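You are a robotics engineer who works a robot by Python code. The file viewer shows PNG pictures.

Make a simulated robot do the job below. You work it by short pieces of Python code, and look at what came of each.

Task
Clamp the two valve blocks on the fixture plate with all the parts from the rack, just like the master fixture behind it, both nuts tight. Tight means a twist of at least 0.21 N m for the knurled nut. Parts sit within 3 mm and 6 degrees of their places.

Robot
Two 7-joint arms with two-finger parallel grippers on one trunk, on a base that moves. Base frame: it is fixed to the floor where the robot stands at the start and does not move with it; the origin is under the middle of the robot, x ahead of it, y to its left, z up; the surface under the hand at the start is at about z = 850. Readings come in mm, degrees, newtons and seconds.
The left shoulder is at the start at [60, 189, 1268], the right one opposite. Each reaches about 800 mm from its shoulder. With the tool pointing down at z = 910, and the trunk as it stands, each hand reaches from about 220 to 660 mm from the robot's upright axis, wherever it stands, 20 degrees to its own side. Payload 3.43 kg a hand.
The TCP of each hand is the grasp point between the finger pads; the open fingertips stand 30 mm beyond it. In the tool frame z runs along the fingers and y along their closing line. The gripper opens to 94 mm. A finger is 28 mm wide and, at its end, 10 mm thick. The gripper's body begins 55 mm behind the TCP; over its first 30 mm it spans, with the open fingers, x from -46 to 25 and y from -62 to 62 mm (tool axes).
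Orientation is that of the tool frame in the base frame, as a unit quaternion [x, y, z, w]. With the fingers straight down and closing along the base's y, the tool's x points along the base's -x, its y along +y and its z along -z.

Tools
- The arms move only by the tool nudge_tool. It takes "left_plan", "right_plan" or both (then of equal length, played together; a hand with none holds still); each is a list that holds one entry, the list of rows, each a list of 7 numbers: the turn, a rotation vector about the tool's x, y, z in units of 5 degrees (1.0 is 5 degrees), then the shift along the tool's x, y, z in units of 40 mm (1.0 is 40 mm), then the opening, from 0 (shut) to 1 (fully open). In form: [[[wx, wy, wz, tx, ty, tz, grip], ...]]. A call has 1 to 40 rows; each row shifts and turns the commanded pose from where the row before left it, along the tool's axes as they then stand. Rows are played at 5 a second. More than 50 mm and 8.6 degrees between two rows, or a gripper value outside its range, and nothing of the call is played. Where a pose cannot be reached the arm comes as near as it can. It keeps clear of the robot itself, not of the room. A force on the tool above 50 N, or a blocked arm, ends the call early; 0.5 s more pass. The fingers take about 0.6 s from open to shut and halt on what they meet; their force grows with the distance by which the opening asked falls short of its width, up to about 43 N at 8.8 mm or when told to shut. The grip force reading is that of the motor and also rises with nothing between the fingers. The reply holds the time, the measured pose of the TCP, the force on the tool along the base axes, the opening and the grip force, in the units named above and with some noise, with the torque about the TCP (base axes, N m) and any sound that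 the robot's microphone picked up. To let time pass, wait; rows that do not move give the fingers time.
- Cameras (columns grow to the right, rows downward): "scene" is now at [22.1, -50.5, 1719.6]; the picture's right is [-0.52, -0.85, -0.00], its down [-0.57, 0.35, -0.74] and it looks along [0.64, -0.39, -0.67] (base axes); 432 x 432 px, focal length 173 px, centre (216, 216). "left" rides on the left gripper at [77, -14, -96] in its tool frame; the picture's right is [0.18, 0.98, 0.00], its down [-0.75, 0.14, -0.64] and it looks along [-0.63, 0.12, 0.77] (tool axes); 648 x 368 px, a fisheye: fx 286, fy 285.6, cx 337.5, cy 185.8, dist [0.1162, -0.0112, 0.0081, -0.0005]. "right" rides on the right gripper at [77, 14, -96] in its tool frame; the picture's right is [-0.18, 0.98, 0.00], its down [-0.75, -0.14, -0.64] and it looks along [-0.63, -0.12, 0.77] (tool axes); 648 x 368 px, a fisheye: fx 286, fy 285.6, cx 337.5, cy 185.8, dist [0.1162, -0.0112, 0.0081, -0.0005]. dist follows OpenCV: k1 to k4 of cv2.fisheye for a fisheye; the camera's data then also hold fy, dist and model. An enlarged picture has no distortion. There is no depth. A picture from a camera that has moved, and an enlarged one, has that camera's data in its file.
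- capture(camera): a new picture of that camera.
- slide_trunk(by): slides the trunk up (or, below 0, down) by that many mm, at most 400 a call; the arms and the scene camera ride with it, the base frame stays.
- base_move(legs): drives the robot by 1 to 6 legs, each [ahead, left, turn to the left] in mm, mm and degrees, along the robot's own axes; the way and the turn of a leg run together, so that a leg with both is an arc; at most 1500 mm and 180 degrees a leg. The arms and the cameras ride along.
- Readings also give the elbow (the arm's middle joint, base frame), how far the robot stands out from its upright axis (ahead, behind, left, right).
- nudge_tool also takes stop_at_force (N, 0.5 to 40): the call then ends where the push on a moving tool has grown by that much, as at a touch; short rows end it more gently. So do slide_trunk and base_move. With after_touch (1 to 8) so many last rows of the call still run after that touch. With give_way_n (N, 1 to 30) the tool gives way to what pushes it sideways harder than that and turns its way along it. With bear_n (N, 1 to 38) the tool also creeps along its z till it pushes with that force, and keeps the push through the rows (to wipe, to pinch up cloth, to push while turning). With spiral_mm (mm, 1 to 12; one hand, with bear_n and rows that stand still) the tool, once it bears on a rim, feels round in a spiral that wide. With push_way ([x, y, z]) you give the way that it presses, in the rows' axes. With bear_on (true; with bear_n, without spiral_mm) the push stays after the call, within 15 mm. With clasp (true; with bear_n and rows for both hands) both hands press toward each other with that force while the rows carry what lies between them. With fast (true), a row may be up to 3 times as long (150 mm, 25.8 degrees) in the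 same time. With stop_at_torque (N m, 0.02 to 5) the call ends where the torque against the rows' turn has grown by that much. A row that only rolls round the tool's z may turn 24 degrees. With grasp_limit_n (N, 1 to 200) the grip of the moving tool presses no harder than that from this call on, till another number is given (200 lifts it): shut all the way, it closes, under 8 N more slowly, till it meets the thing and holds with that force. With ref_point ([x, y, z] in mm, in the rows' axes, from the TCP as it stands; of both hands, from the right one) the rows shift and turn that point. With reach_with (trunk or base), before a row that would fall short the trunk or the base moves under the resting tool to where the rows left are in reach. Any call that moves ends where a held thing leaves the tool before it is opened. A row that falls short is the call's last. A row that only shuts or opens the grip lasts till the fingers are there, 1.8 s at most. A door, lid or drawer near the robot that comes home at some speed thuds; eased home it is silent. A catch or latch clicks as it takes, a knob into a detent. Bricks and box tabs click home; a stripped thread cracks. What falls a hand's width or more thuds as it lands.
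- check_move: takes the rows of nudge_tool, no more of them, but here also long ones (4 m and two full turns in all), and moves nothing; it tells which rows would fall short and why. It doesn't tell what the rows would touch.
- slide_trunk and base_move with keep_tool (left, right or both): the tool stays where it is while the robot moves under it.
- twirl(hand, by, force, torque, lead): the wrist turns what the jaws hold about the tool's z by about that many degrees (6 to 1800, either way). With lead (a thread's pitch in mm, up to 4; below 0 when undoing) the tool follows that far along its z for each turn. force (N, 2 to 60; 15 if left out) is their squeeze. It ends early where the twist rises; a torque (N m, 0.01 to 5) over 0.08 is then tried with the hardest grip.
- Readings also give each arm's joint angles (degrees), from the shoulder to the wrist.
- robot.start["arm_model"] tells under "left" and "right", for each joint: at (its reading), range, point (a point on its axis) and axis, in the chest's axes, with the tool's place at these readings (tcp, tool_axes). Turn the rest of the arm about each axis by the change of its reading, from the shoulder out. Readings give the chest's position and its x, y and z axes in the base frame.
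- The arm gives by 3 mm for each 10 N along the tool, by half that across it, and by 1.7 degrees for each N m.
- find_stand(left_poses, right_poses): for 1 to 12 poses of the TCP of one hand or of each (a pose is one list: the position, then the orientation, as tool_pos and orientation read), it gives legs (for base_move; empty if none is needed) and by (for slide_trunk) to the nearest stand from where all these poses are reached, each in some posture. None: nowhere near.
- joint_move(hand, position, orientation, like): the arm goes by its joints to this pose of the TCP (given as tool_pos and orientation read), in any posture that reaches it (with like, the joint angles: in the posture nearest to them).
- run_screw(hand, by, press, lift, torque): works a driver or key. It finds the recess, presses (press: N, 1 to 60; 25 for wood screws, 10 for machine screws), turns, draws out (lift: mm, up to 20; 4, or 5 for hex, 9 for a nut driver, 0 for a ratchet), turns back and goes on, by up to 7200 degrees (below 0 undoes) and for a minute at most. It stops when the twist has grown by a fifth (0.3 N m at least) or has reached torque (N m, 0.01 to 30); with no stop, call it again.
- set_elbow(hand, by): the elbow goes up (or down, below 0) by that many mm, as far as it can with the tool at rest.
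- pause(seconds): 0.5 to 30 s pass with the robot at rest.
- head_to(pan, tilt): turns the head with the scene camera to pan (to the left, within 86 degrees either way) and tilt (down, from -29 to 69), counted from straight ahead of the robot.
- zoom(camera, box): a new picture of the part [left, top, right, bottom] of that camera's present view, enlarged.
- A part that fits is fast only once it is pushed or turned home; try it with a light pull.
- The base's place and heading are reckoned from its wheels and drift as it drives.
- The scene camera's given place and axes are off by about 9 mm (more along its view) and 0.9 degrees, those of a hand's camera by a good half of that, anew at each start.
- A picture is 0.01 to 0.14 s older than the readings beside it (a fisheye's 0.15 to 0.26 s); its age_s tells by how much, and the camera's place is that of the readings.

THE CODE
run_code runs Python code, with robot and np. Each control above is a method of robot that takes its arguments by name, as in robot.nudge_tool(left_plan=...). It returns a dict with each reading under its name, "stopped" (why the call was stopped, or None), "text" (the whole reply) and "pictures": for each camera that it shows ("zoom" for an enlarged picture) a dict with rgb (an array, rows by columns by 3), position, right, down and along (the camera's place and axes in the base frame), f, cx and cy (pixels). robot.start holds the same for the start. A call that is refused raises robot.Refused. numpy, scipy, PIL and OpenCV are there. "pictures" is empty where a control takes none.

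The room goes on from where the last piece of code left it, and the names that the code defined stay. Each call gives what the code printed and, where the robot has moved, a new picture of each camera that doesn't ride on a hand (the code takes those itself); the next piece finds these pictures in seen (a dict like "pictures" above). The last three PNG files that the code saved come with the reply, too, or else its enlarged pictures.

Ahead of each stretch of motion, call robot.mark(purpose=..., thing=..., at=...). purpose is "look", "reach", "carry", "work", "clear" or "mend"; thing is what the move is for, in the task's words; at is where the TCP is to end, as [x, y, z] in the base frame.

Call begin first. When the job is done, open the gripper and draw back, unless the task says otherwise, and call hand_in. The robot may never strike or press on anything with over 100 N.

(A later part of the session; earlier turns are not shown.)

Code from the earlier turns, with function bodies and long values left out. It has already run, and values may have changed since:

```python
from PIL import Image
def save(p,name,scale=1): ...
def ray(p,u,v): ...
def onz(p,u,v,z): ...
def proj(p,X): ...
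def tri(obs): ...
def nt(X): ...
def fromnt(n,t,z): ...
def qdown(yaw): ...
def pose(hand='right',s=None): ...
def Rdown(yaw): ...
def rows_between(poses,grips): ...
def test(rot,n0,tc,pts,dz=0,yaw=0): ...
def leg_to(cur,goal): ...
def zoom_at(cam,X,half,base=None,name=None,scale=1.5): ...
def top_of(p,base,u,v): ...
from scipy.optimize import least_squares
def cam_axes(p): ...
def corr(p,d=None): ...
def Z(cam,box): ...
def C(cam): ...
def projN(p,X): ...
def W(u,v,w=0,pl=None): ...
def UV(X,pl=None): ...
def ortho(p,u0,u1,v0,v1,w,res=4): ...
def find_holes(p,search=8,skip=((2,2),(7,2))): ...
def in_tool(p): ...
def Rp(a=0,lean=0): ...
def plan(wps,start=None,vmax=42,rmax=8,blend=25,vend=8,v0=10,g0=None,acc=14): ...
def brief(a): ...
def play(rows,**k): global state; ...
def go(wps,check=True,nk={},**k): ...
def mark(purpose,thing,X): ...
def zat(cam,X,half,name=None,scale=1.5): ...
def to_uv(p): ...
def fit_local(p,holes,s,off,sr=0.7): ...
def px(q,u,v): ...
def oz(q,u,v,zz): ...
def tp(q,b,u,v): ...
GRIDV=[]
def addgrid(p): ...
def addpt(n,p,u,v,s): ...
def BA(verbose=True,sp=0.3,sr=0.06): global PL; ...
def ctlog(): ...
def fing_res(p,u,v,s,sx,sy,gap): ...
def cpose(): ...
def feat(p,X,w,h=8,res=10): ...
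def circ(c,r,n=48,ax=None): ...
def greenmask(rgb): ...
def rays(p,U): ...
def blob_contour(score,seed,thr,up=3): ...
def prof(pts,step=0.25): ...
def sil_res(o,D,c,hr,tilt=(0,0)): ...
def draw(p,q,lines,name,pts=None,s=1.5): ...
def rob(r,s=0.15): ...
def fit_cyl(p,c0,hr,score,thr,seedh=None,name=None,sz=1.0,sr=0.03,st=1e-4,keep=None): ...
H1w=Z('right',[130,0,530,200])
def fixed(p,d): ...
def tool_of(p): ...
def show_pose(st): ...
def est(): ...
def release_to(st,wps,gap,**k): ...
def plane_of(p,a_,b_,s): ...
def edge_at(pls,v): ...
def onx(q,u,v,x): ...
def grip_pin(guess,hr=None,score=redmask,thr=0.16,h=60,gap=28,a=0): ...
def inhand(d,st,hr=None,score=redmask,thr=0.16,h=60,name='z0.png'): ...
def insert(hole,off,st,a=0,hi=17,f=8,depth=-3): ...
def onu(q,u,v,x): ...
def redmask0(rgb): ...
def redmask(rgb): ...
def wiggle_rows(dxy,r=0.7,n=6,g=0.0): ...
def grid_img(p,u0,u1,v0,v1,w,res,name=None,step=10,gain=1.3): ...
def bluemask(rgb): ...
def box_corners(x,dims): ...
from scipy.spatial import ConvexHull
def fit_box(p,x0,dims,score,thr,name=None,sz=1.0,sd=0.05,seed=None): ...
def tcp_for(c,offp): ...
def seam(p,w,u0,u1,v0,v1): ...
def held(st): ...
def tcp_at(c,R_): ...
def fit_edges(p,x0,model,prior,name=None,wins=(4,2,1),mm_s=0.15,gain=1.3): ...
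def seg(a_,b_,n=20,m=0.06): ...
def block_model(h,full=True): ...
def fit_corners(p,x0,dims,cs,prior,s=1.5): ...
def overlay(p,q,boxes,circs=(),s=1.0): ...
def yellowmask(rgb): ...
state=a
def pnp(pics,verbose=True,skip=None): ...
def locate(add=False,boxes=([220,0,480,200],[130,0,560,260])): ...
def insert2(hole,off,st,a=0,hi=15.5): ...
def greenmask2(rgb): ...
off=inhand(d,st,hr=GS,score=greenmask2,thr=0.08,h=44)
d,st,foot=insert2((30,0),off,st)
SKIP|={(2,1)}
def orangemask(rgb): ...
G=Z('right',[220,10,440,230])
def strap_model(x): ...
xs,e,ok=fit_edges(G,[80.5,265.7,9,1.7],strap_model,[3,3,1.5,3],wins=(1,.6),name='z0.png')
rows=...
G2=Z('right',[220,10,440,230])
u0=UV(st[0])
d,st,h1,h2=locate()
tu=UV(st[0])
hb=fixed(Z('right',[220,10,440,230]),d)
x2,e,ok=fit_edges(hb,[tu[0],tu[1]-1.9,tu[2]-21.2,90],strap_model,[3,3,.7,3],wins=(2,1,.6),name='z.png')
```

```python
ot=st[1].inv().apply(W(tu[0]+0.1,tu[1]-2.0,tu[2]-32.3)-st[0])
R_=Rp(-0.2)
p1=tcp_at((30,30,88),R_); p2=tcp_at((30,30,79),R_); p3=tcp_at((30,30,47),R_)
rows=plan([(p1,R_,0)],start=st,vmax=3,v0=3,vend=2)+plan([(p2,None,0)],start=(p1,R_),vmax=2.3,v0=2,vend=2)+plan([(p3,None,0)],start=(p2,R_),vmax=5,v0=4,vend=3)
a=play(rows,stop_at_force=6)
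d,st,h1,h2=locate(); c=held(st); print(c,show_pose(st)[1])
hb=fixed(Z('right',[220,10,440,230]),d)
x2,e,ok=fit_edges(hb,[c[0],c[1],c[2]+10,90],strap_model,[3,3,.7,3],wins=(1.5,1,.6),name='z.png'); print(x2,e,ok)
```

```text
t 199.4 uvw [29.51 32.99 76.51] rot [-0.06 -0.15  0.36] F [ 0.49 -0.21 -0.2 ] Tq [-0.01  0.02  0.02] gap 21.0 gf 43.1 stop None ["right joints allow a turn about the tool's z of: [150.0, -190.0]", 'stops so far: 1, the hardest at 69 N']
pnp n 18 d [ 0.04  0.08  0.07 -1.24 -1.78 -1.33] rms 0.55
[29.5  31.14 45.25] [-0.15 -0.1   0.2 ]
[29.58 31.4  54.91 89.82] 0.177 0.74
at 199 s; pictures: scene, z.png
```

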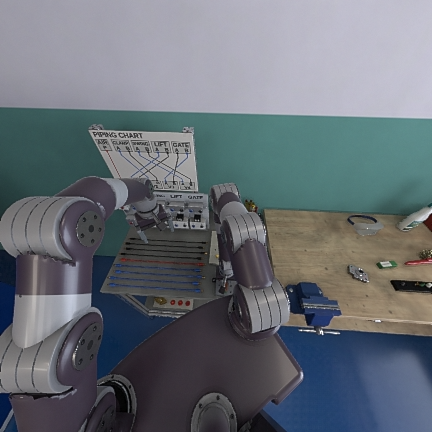

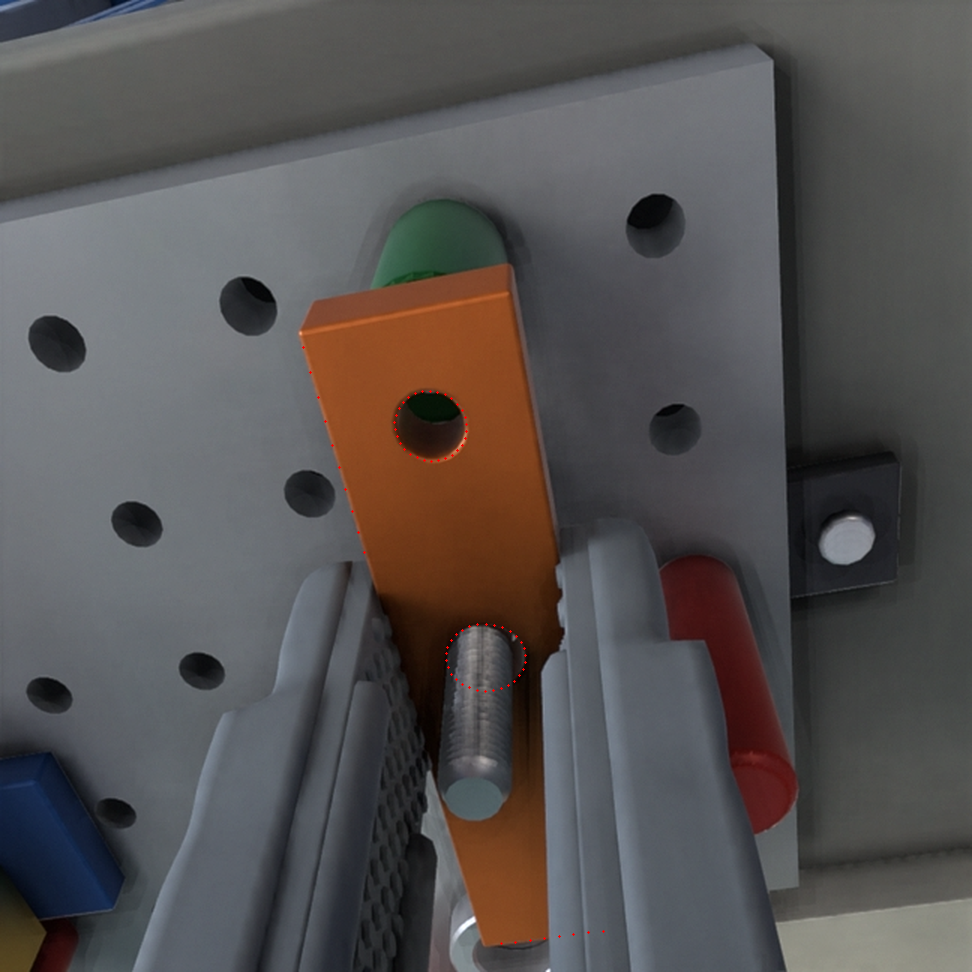

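```python
R_=Rp(0)
p1=tcp_at((30,30.2,43.5),R_); p2=tcp_at((30,30.2,33.5),R_)
rows=plan([(p1,R_,0)],start=st,vmax=2,v0=2,vend=2)+plan([(p2,None,0)],start=(p1,R_),vmax=2.2,v0=2,vend=1.5)
a=play(rows,stop_at_force=6)
d,st,h1,h2=locate(); c=held(st); print(c,show_pose(st)[1])
hb=fixed(Z('right',[220,10,440,230]),d)
x2,e,ok=fit_edges(hb,[c[0],c[1],c[2]+10,90],strap_model,[3,3,.7,3],wins=(1,.6),name='z.png'); print(x2,e,ok)
```

```text
t 201.4 uvw [28.18 34.49 68.61] rot [-0.11 -0.04  0.36] F [ 0.07 -0.21 -0.9 ] Tq [0.   0.01 0.02] gap 21.0 gf 42.9 stop stopped in row 7 (right hand): the force on the tool changed by as much as was asked; the commanded pose now lies on the row's line, as far along as the tool got ["right joints allow a turn about the tool's z of: [150.0, -190.0]", 'stops so far: 1, the hardest at 69 N', "stopped in row 7 (right hand): the force on the tool changed by as much as was asked; the commanded pose now lies on the row's line, as far along as the tool got"]
pnp n 18 d [ 0.06  0.06 -0.04 -0.51 -1.99 -0.06] rms 0.52
[29.56 31.12 35.6 ] [-0.19 -0.14  0.19]
[29.54 31.29 45.43 89.84] 0.137 0.7
at 201 s; pictures: scene, z.png
```

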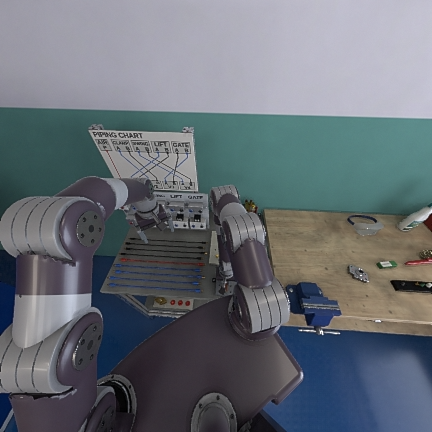

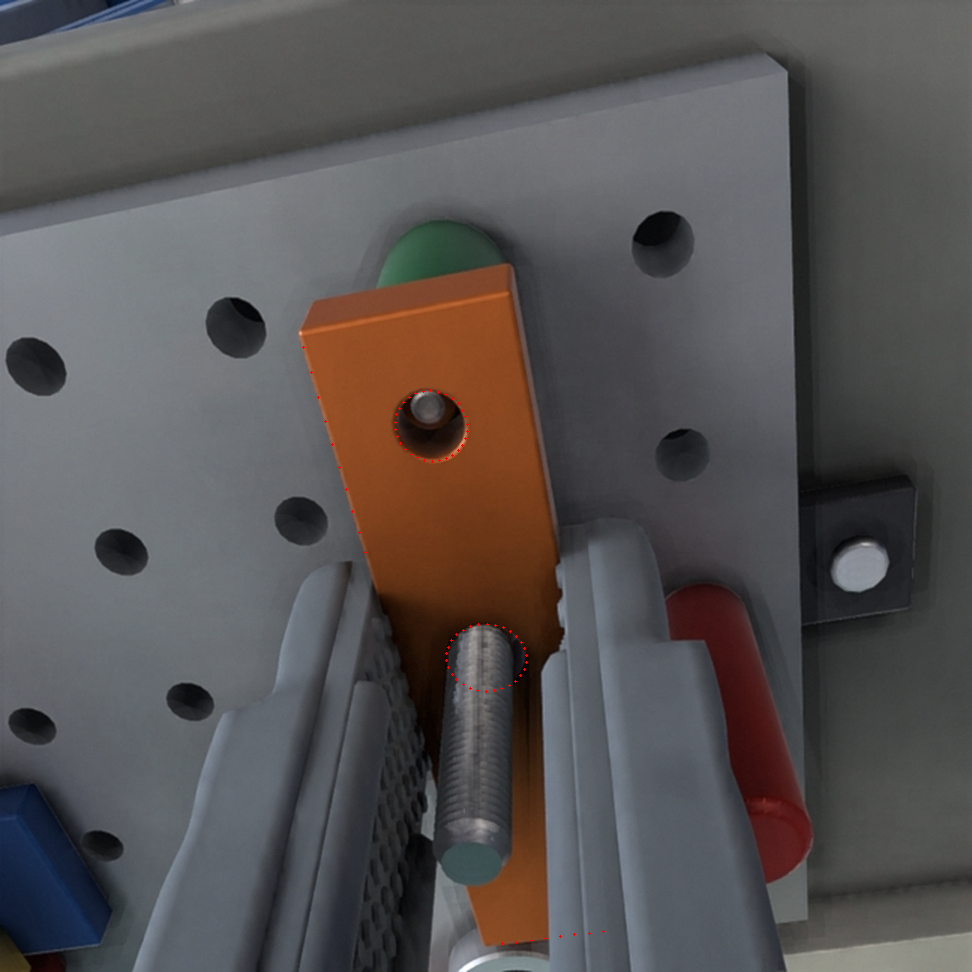

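```python
tu=UV(st[0])
mark('reach','orange strap clamp',W(110,224.8,32))
a=release_to(st,[(W(tu[0],tu[1],130),None,32),(W(106,205,105),Rp(84),32),(W(110,224.8,85),Rp(89),32),(W(110,224.8,58),Rp(89),32)],32,blend=16,rmax=8.4,vend=6)
G=Z('right',[220,10,440,230]); print(show_pose(cpose()))
xs,e,ok=fit_edges(G,[110,224.8,9,179],strap_model,[3,3,1.5,3],wins=(3,1.5,1,.6),name='z.png'); print(xs,e,ok)
```

```text
Traceback (most recent call last):
  File "code94", line 4, in <module>
    a=release_to(st,[(W(tu[0],tu[1],130),None,32),(W(106,205,105),Rp(84),32),(W(110,224.8,85),Rp(89),32),(W(110,224.8,58),Rp(89),32)],32,blend=16,rmax=8.4,vend=6)
  File "code38", line 11, in release_to
    if 'every row is in reach' not in c: raise RuntimeError(c)
                                         ^^^^^^^^^^^^^^^^^^^^^
RuntimeError: right hand would fall short: row 13, 14, 15 (row 13: the arm can't take that pose from this posture; short by 16.0 mm and 7.0 degrees; another posture of the arm reaches the last pose; with reach_with the robot looks for a place from which the rows are in reach)
at 201 s; pictures: scene
```

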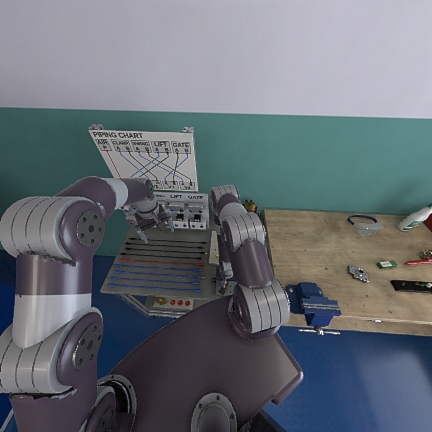

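```python
print(state['right_joint angles'],state['chest position'])
def chk(wps,st,**k):
    rows=plan(wps,start=st,**k); return len(rows),robot.check_move(right_plan=[rows])['text'][:230]
print(chk([(W(tu[0],tu[1],130),None,32),(W(106,205,105),Rp(84),32),(W(110,224.8,85),Rp(89),32),(W(110,224.8,58),Rp(89),32)],st,blend=16,rmax=6))
print(chk([(W(tu[0],tu[1],130),None,32),(W(106,205,105),Rp(45),32),(W(110,224.8,85),Rp(89),32),(W(110,224.8,58),Rp(89),32)],st,blend=16,rmax=8))
print(chk([(W(tu[0],tu[1],130),None,32),(W(106,205,105),Rp(0),32),(W(110,224.8,85),Rp(89),32),(W(110,224.8,30),Rp(89),32)],st,blend=16,rmax=8))
print(chk([(W(tu[0],tu[1],130),None,32),(W(106,205,105),Rp(60),32)],st,blend=16,rmax=8))
```

```text
[16.6, 65.3, 24.7, 116.8, 0.0, -27.1, 17.4] [399.4, -1017.5, 1365.8]
(20, "right hand would fall short: row 15 (row 15: the arm can't take that pose from this posture; short by 8.0 mm and 4.0 degrees; another posture of the arm reaches the last pose; with reach_with the robot looks for a place from which")
(16, 'every row is in reach')
(22, "right hand would fall short: row 7, 8, 10 (row 7: the arm can't take that pose from this posture; short by 10.0 mm and 0.0 degrees; another posture of the arm reaches the last pose; with reach_with the robot looks for a place from")
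(12, 'every row is in reach')
at 201 s; pictures: scene
```

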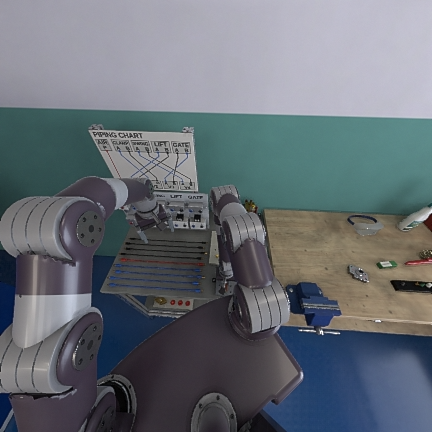

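```python
mark('reach','orange strap clamp',W(110,224.8,32))
a=release_to(st,[(W(tu[0],tu[1],130),None,32),(W(106,205,105),Rp(45),32),(W(110,224.8,85),Rp(89),32),(W(110,224.8,58),Rp(89),32)],32,blend=16,rmax=8)
print(a['right_joint angles'])
G=Z('right',[220,10,440,230]); print(show_pose(cpose()))
xs,e,ok=fit_edges(G,[110,224.8,9,179],strap_model,[3,3,1.5,3],wins=(3,1.5,1,.6),name='z.png'); print(xs,e,ok)
```

```text
Traceback (most recent call last):
  File "code96", line 3, in <module>
    a=release_to(st,[(W(tu[0],tu[1],130),None,32),(W(106,205,105),Rp(45),32),(W(110,224.8,85),Rp(89),32),(W(110,224.8,58),Rp(89),32)],32,blend=16,rmax=8)
  File "code38", line 11, in release_to
    if 'every row is in reach' not in c: raise RuntimeError(c)
                                         ^^^^^^^^^^^^^^^^^^^^^
RuntimeError: right hand would fall short: row 9 (row 9: the arm can't take that pose from this posture; short by 23.0 mm and 5.0 degrees; another posture of the arm reaches the last pose; with reach_with the robot looks for a place from which the rows are in reach)
at 201 s; pictures: scene
```

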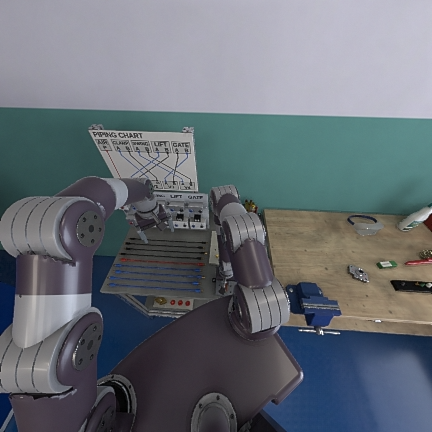

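```python
def find_rows(wps,st,pre=[],g0=None,**k):
    last=None
    for vmax,rmax in [(42,8.4),(40,8),(38,8.4),(44,7.6),(36,8),(40,7.2),(34,7.6),(46,8.2),(32,8.4),(30,7)]:
        kk=dict(k); kk['vmax']=min(vmax,k.get('vmax',99)*vmax/42); kk['rmax']=rmax
        rows=pre+plan(wps,start=st,g0=g0,**kk)
        last=robot.check_move(right_plan=[rows])['text']
        if 'every row is in reach' in last: return rows
        print(vmax,rmax,last[:130])
    raise RuntimeError(last)
def release_to(st,wps,gap,**k): return play(find_rows(wps,st,[[0,0,0,0,0,0,gap/94.2]],gap/94.2,**k))
def carry(wps,st,**k): return play(find_rows(wps,st,[],0,**k))
a=release_to(st,[(W(tu[0],tu[1],130),None,32),(W(106,205,108),Rp(60),32),(W(110,224.8,85),Rp(89),32),(W(110,224.8,58),Rp(89),32)],32,blend=16)
print(a['right_joint angles'])
G=Z('right',[220,10,440,230]); print(show_pose(cpose()))
xs,e,ok=fit_edges(G,[110,224.8,9,179],strap_model,[3,3,1.5,3],wins=(3,1.5,1,.6),name='z.png'); print(xs,e,ok)
```

```text
42 8.4 right hand would fall short: row 10 (row 10: the arm can't take that pose from this posture; short by 3.0 mm and 1.0 degrees; anot
40 8 right hand would fall short: row 10 (row 10: the arm can't take that pose from this posture; short by 3.0 mm and 1.0 degrees; anot
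38 8.4 right hand would fall short: row 10 (row 10: the arm can't take that pose from this posture; short by 3.0 mm and 1.0 degrees; anot
t 206.5 uvw [110.08 224.79  58.01] rot [  0.2    0.5  -88.82] F [-1.06  0.22  0.  ] Tq [0.   0.01 0.02] gap 31.6 gf 0.1 stop None ["right joints allow a turn about the tool's z of: [260.0, -80.0]", 'stops so far: 1, the hardest at 69 N']
[36.1, 83.0, -7.9, 96.5, -3.2, 8.3, -88.2]
(array([111.31, 223.94,  58.47]), array([  0.24,   0.46, -88.9 ]))
[111.24 225.39   6.1  179.73] 0.137 0.82
at 206 s; pictures: scene, z.png
```

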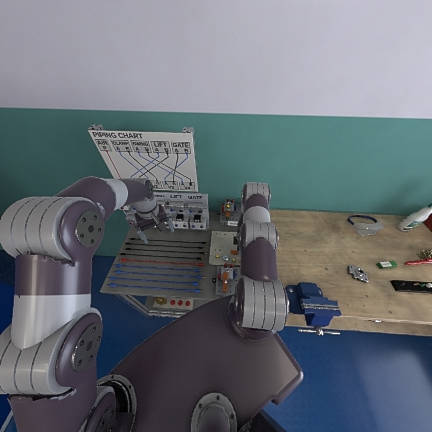

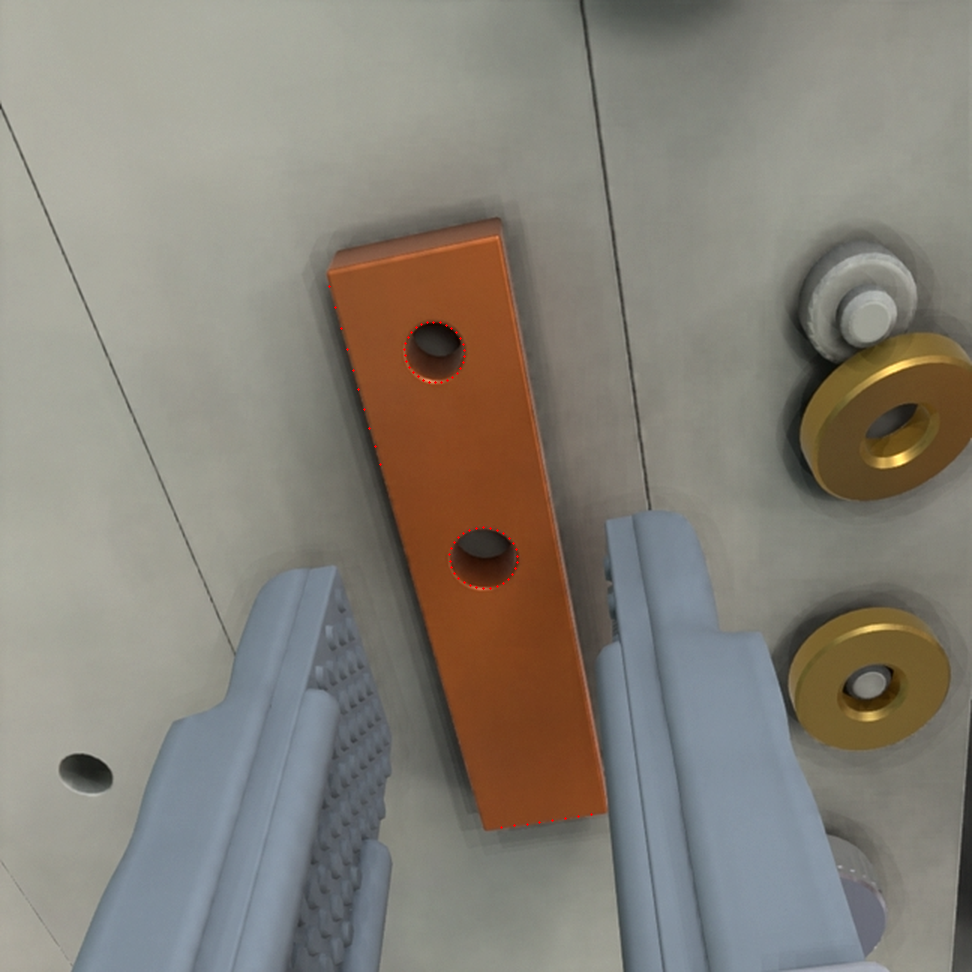

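```python
xs,e,ok=fit_edges(G,[111,225.3,9,179.6],strap_model,[3,3,.2,3],wins=(1.5,1,.6)); print(xs,e,ok)
st=tool_of(G)
p1=W(xs[0]-1,xs[1],39); p2=W(xs[0]-1,xs[1],32.7); R_=Rp(xs[3]-90)
rows=plan([(p1,R_,32)],start=st,g0=32/94.2,vmax=5,v0=5,vend=4)+plan([(p2,None,32)],start=(p1,R_),g0=32/94.2,vmax=2.2,v0=2.2,vend=2)+[[0,0,0,0,0,0,32/94.2],[0,0,0,0,0,0,0.0]]
a=play(rows,stop_at_force=6)
G2=Z('right',[220,10,440,230]); st=tool_of(G2); tu=UV(st[0])
x2,e,ok=fit_edges(G2,[tu[0]+1,tu[1],tu[2]-23.5,179.6],strap_model,[3,3,2,3],wins=(2.5,1,.6),name='z0.png'); print(x2,e,ok,x2[:3]-tu,show_pose(st))
assert 19<a['right_finger_gap']<23
st=est(); u0=UV(st[0])
mark('carry','orange strap clamp',W(180,31,81))
a=carry([(W(u0[0],u0[1],110),None,0),(W(177,48,154),Rp(4),0),(W(180,31,153),Rp(0),0),(W(180,31,135),Rp(0),0)],st,blend=18,v0=6,acc=12,vend=5)
d,st,h1,h2=locate(); tu=UV(st[0]); print(show_pose(st),a['right_joint angles']); save(h2,'z2.png',1.5)
hb=fixed(Z('right',[220,10,440,230]),d)
x2,e,ok=fit_edges(hb,[tu[0],tu[1]-1,tu[2]-23.5,90],strap_model,[3,3,1,3],wins=(2,1,.6),name='z.png'); print(x2,e,ok,x2[:3]-tu)
```

```text
[112.48 224.96   8.76 179.55] 0.205 0.56
t 208.9 uvw [110.71 223.87  34.41] rot [ -0.     0.   -89.44] F [0.71 0.28 0.3 ] Tq [ 0.01 -0.04  0.01] gap 20.7 gf 43.1 stop None ["right joints allow a turn about the tool's z of: [270.0, -80.0]", 'stops so far: 1, the hardest at 69 N']
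[109.07 225.35   8.26 179.58] 0.195 0.77 [ -1.65   0.23 -24.89] (array([110.72, 225.12,  33.15]), array([  0.  ,  -0.15, -89.38]))
t 212.8 uvw [180.76  31.47 133.21] rot [ 0.21  0.09 -0.26] F [-0.14 -0.42 -0.5 ] Tq [-0.02  0.02 -0.01] gap 20.7 gf 43.0 stop None ["right joints allow a turn about the tool's z of: [190.0, -140.0]", 'stops so far: 1, the hardest at 69 N']
pnp n 24 d [ 0.05 -0.03  0.02 -0.09 -0.14  0.18] rms 0.44
(array([181.73,  31.19, 132.31]), array([ 0.22,  0.09, -0.11])) [57.5, 59.6, 11.6, 133.2, 0.5, -24.6, -24.4]
[182.01  32.65 107.41  90.36] 0.151 0.91 [  0.28   1.46 -24.9 ]
at 213 s; pictures: scene, z0.png, z2.png, z.png
```

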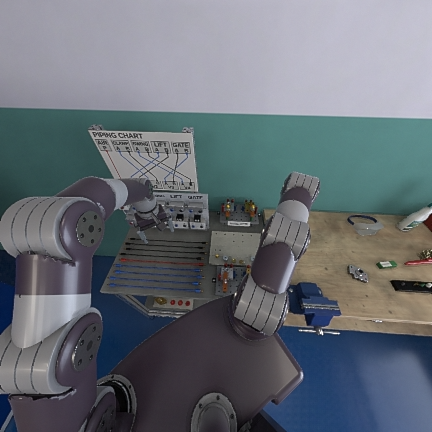

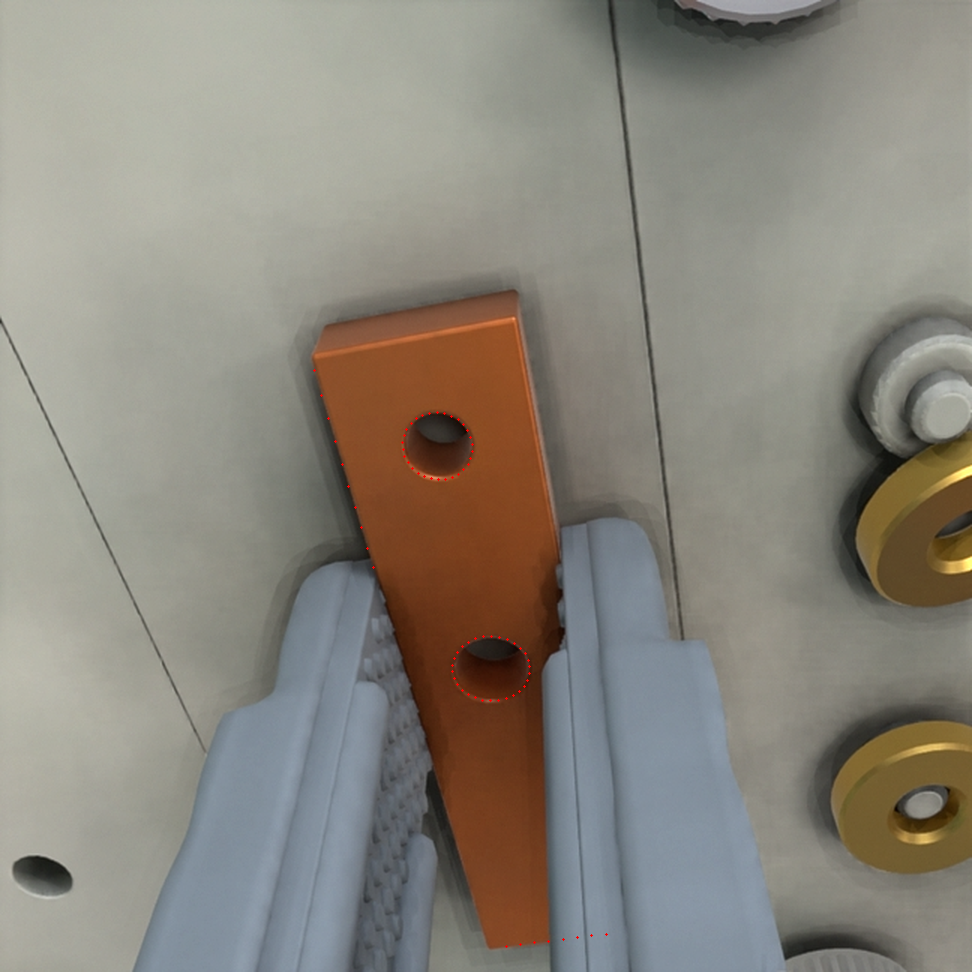

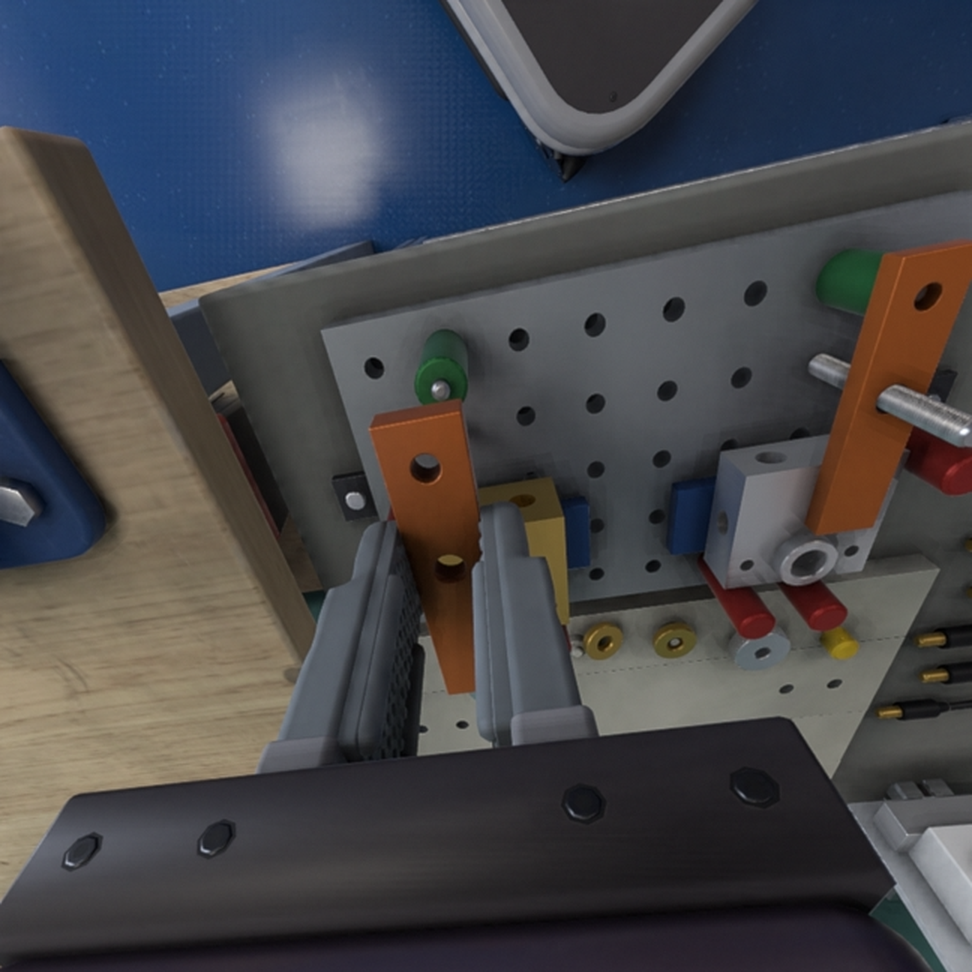

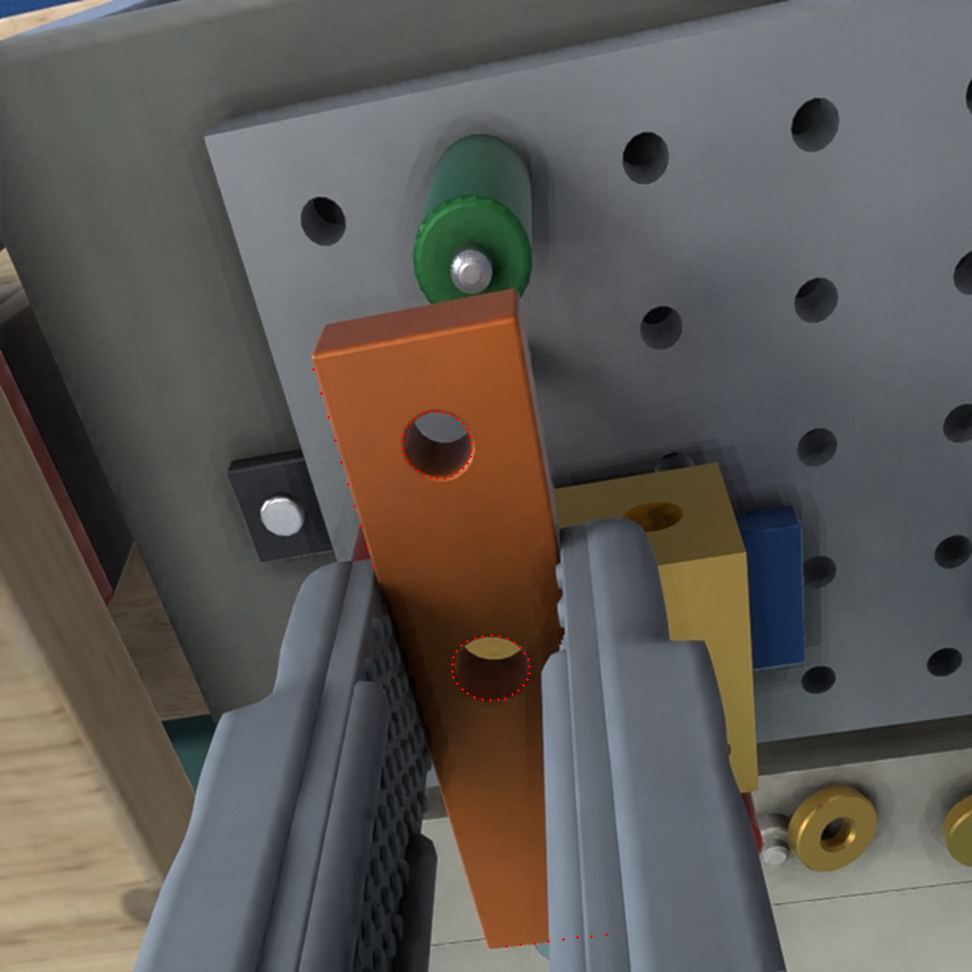

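```python
ot=st[1].inv().apply(W(x2[0],x2[1],x2[2]-10)-st[0])
R_=Rp(-0.1)
p1=tcp_at((180,30,98),R_); p2=tcp_at((180,30,91),R_); p3=tcp_at((180,30,59),R_)
rows=plan([(p1,R_,0)],start=st,vmax=2,v0=2,vend=1.5)+[[0,0,0,0,0,0,0.0]]+plan([(p2,None,0)],start=(p1,R_),vmax=2,v0=1.5,vend=2)+plan([(p3,None,0)],start=(p2,R_),vmax=5,v0=4,vend=3)
a=play(rows,stop_at_force=6)
d,st,h1,h2=locate(); c=held(st); print(c,show_pose(st)[1])
hb=fixed(Z('right',[220,10,440,230]),d)
x2,e,ok=fit_edges(hb,[c[0],c[1],c[2]+10,90],strap_model,[3,3,.7,3],wins=(1,.6),name='z.png'); print(x2,e,ok)
```

```text
t 216.1 uvw [179.48  30.21  97.41] rot [-0.19  0.17 -0.26] F [-0.29 -1.41 -1.  ] Tq [-0.04 -0.04  0.01] gap 20.7 gf 43.2 stop None ["right joints allow a turn about the tool's z of: [190.0, -140.0]", 'stops so far: 1, the hardest at 69 N']
pnp n 24 d [ 0.05 -0.04 -0.12 -0.41 -2.45  0.38] rms 0.55
[179.56  31.25  60.77] [-0.32  0.29 -0.18]
[179.67  31.5   70.25  90.61] 0.136 0.85
at 216 s; pictures: scene, z.png
```

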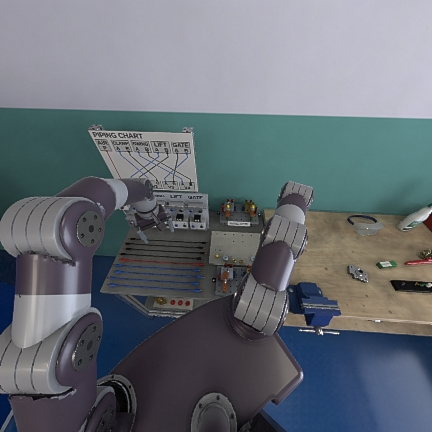

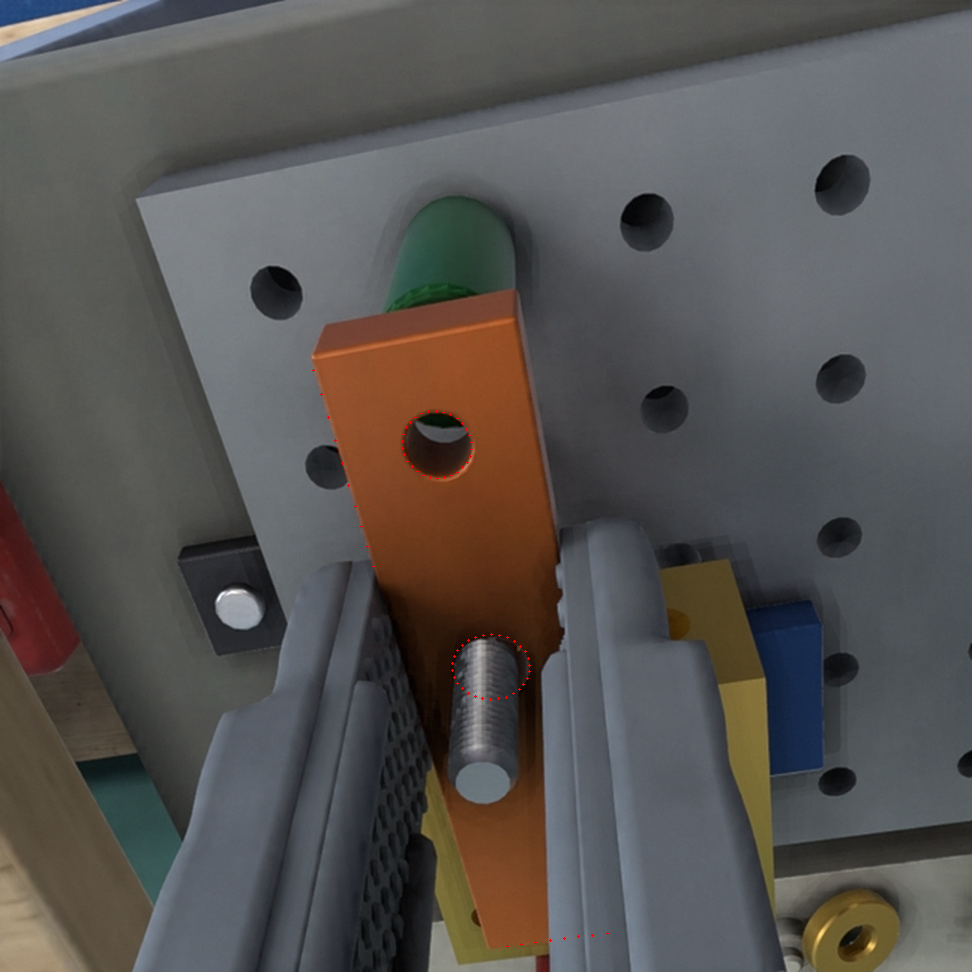

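```python
R_=Rp(-0.35)
p1=tcp_at((180,30.1,56),R_); p2=tcp_at((180,30.1,45.5),R_)
rows=plan([(p1,R_,0)],start=st,vmax=3,v0=2,vend=2)+plan([(p2,None,0)],start=(p1,R_),vmax=2.2,v0=2,vend=1.5)
a=play(rows,stop_at_force=6)
d,st,h1,h2=locate(); c=held(st); print(c,show_pose(st)[1])
hb=fixed(Z('right',[220,10,440,230]),d)
x2,e,ok=fit_edges(hb,[c[0],c[1],c[2]+10,90],strap_model,[3,3,.7,3],wins=(1,.6),name='z.png'); print(x2,e,ok)
```

```text
t 218.7 uvw [179.9   29.36  83.11] rot [ 0.04 -0.11  0.36] F [ 0.5   0.07 -0.4 ] Tq [-0.02 -0.04 -0.03] gap 20.7 gf 43.0 stop stopped in row 9 (right hand): the force on the tool changed by as much as was asked; the commanded pose now lies on the row's line, as far along as the tool got ["right joints allow a turn about the tool's z of: [190.0, -140.0]", 'stops so far: 1, the hardest at 69 N', "stopped in row 9 (right hand): the force on the tool changed by as much as was asked; the commanded pose now lies on the row's line, as far along as the tool got"]
pnp n 26 d [ 0.12  0.07 -0.07  0.46 -1.35  0.61] rms 0.5
[180.42  30.99  47.16] [ 0.13 -0.11  0.33]
[180.3   30.96  57.18  90.07] 0.15 0.86
at 219 s; pictures: scene, z.png
```

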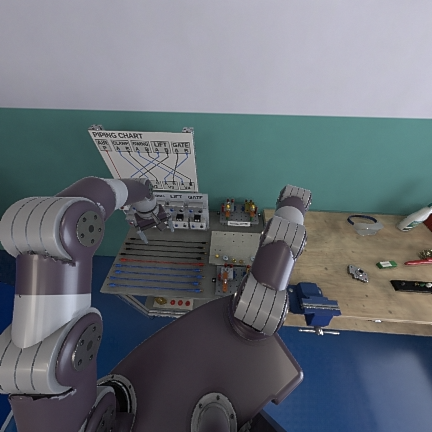

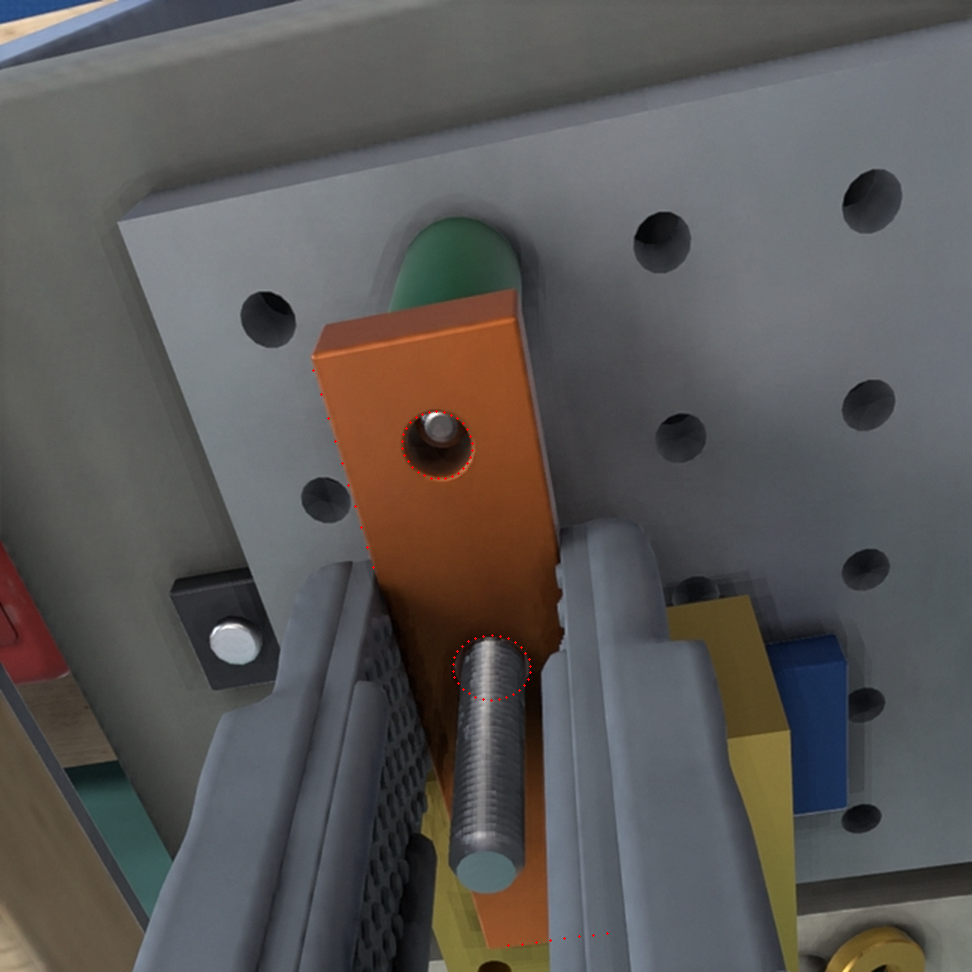

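```python
def disc_pts(x,prof_):
    n=np.array([x[3],x[4],1.]); n/=np.linalg.norm(n); e1=np.cross([0,1,0],n); e1/=np.linalg.norm(e1); e2=np.cross(n,e1)
    t=np.linspace(0,2*np.pi,60,endpoint=False)
    return [x[:3]+h*n+r_*(np.outer(np.cos(t),e1)+np.outer(np.sin(t),e2)) for h,r_ in prof_]
def fit_disc(pics,x0,pf,score,thr,prior,seedoff=(8,0,0),name=None):
    obs=[]
    for p in pics:
        q=to_uv(corr(p)); U=blob_contour(score(p['rgb']),projN(q,np.array(x0[:3])+seedoff)[0],thr); obs.append((p,q,U,((np.array(x0[:3])-q['position'])@q['along'])/q['f']))
    x0=np.array(x0,float); x=x0.copy()
    def g(x):
        P3=np.vstack(disc_pts(x,pf(x))); out=[]
        for p,q,U,mm in obs:
            E=ConvexHull(projN(q,P3)).equations; out.append((U@E[:,:2].T+E[:,2]).max(1)*mm)
        return out
    for s in [1.5,0.15]:
        x=least_squares(lambda x: np.r_[np.concatenate([rob(r_,s)*(1.5 if s>1 else 1)/np.sqrt(len(r_)/30) for r_ in g(x)]),(x-x0)/np.array(prior)],x,x_scale=np.minimum(prior,1)).x
    if name:
        ims=[]
        for p,q,U,mm in obs:
            im=draw(p,q,disc_pts(x,pf(x)),None,U,s=3); c_=(projN(q,x[:3])[0]+.5)*3; h=20/mm*3
            ims.append(np.array(im.crop([c_[0]-h,c_[1]-h,c_[0]+h,c_[1]+h]).resize((420,420))))
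        Image.fromarray(np.hstack(ims)).save(name)
    return x,[round(float(np.median(np.abs(r_))),3) for r_ in g(x)]
wpf=lambda x: [(0,x[5]-0.7),(-0.7,x[5]),(-x[6]+0.7,x[5]),(-x[6],x[5]-0.7)]
Va=fixed(GRIDV[4][0],pnp([GRIDV[4][0]],skip=((2,2),(7,2)))); Vb=fixed(H1w,pnp([H1w],skip=((2,2),(7,2)))); Vc=fixed(GRIDV[6][0],pnp([GRIDV[6][0]],skip=((2,2),(7,2))))
print(fit_disc([Va,Vb,Vc],[77,170,9,0,0,12,5],wpf,yellowmask,0.35,[3,3,3,.001,.001,.5,2],name='z0.png'))
print(fit_disc([Va,Vb,Vc],[117,165,8,-0.2,0,12,5],wpf,yellowmask,0.35,[3,3,3,.3,.3,.1,.5],name='z.png',seedoff=(-8,0,-2)))
print(fit_disc([G],[117,165,8,-0.2,0,12,5],wpf,yellowmask,0.35,[3,3,1,.3,.3,.1,.5],name='z2.png',seedoff=(-8,0,-2)))
```

```text
pnp n 22 d [ 0.01 -0.02 -0.04 -0.46 -0.48  1.06] rms 0.24
pnp n 22 d [-0.01 -0.01 -0.04  1.42  2.16  1.07] rms 0.39
pnp n 14 d [-0.02 -0.    0.04 -0.59 -1.14 -0.16] rms 0.25
(array([ 76.98, 170.36,  10.52,  -0.  ,   0.  ,  11.8 ,   5.96]), [0.114, 0.109, 0.227])
(array([116.68, 165.83,   7.07,  -0.33,  -0.13,  11.88,   5.07]), [0.118, 0.16, 0.126])
Traceback (most recent call last):
  File "code101", line 29, in <module>
    print(fit_disc([G],[117,165,8,-0.2,0,12,5],wpf,yellowmask,0.35,[3,3,1,.3,.3,.1,.5],name='z2.png',seedoff=(-8,0,-2)))
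          ~~~~~~~~^^^^^^^^^^^^^^^^^^^^^^^^^^^^^^^^^^^^^^^^^^^^^^^^^^^^^^^^^^^^^^^^^^^^^^^^^^^^^^^^^^^^^^^^^^^^^^^^^^^^^
  File "code101", line 9, in fit_disc
    q=to_uv(corr(p)); U=blob_contour(score(p['rgb']),projN(q,np.array(x0[:3])+seedoff)[0],thr); obs.append((p,q,U,((np.array(x0[:3])-q['position'])@q['along'])/q['f']))
                        ~~~~~~~~~~~~^^^^^^^^^^^^^^^^^^^^^^^^^^^^^^^^^^^^^^^^^^^^^^^^^^^^^^^^^^
  File "code30", line 8, in blob_contour
    assert i>0,'no blob at seed'
           ^^^
AssertionError: no blob at seed
at 219 s; pictures: z0.png, z.png
```

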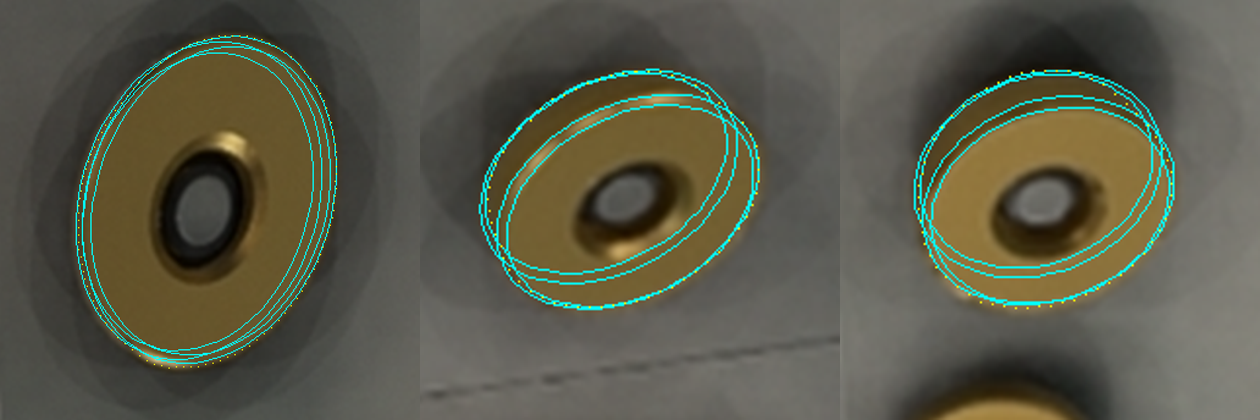

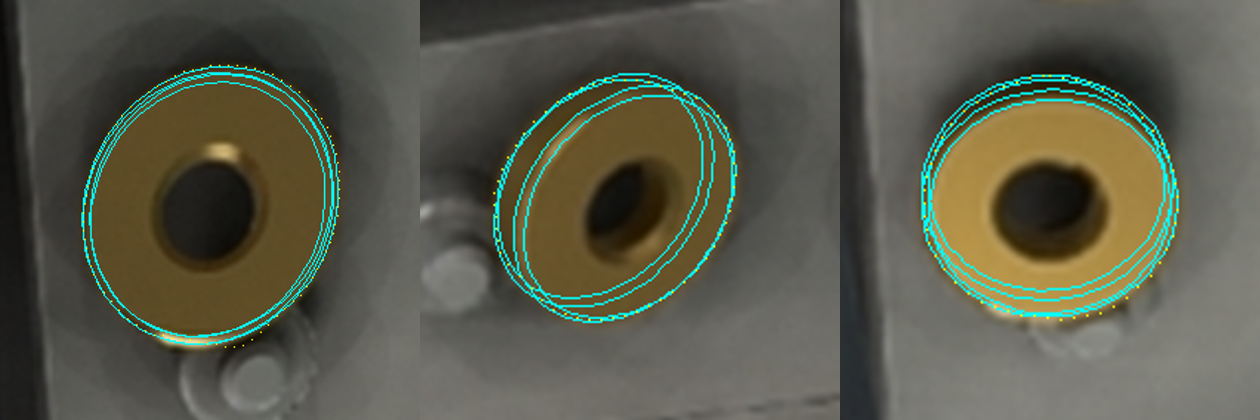

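```python
tu=UV(st[0])
mark('reach','washer',W(114.7,165,31.7))
a=release_to(st,[(W(tu[0],tu[1],142),None,32),(W(116,160,108),Rp(-62),34),(W(114.7,165,85),Rp(-68.5),34),(W(114.7,165,52),Rp(-68.5),34)],32,blend=16,vend=6)
print(a['right_joint angles'])
d,st,h1,h2=locate(); print(show_pose(st),show_pose(pose())); save(h2,'z2.png',1.5)
G=fixed(Z('right',[270,80,400,210]),d); save(G,'z.png',1.3)
xw,e=fit_disc([G],[116.7,165.8,7.1,-0.33,-0.13,11.9,5.1],wpf,yellowmask,0.35,[3,3,.5,.05,.05,.1,.5],name='z0.png',seedoff=(-8,0,-2)); print(xw,e)
```

```text
t 222.5 uvw [113.32 166.09  52.11] rot [-0.02 -0.27 68.93] F [0.71 0.28 0.1 ] Tq [ 0.01 -0.01  0.01] gap 34.2 gf 0.1 stop None ["right joints allow a turn about the tool's z of: [110.0, -360.0]", 'stops so far: 1, the hardest at 69 N']
[37.2, 74.8, 6.9, 101.8, 1.8, -3.9, 63.7]
pnp n 7 d [ 0.04  0.01 -0.22 -0.04 -0.74  0.43] rms 0.53
(array([112.72, 165.51,  51.76]), array([-0.13, -0.19, 68.91])) (array([113.32, 166.09,  52.11]), array([-0.02, -0.27, 68.93]))
[117.03 165.67   7.09  -0.31  -0.17  11.9    4.76] [0.065]
at 223 s; pictures: scene, z2.png, z.png, z0.png
```

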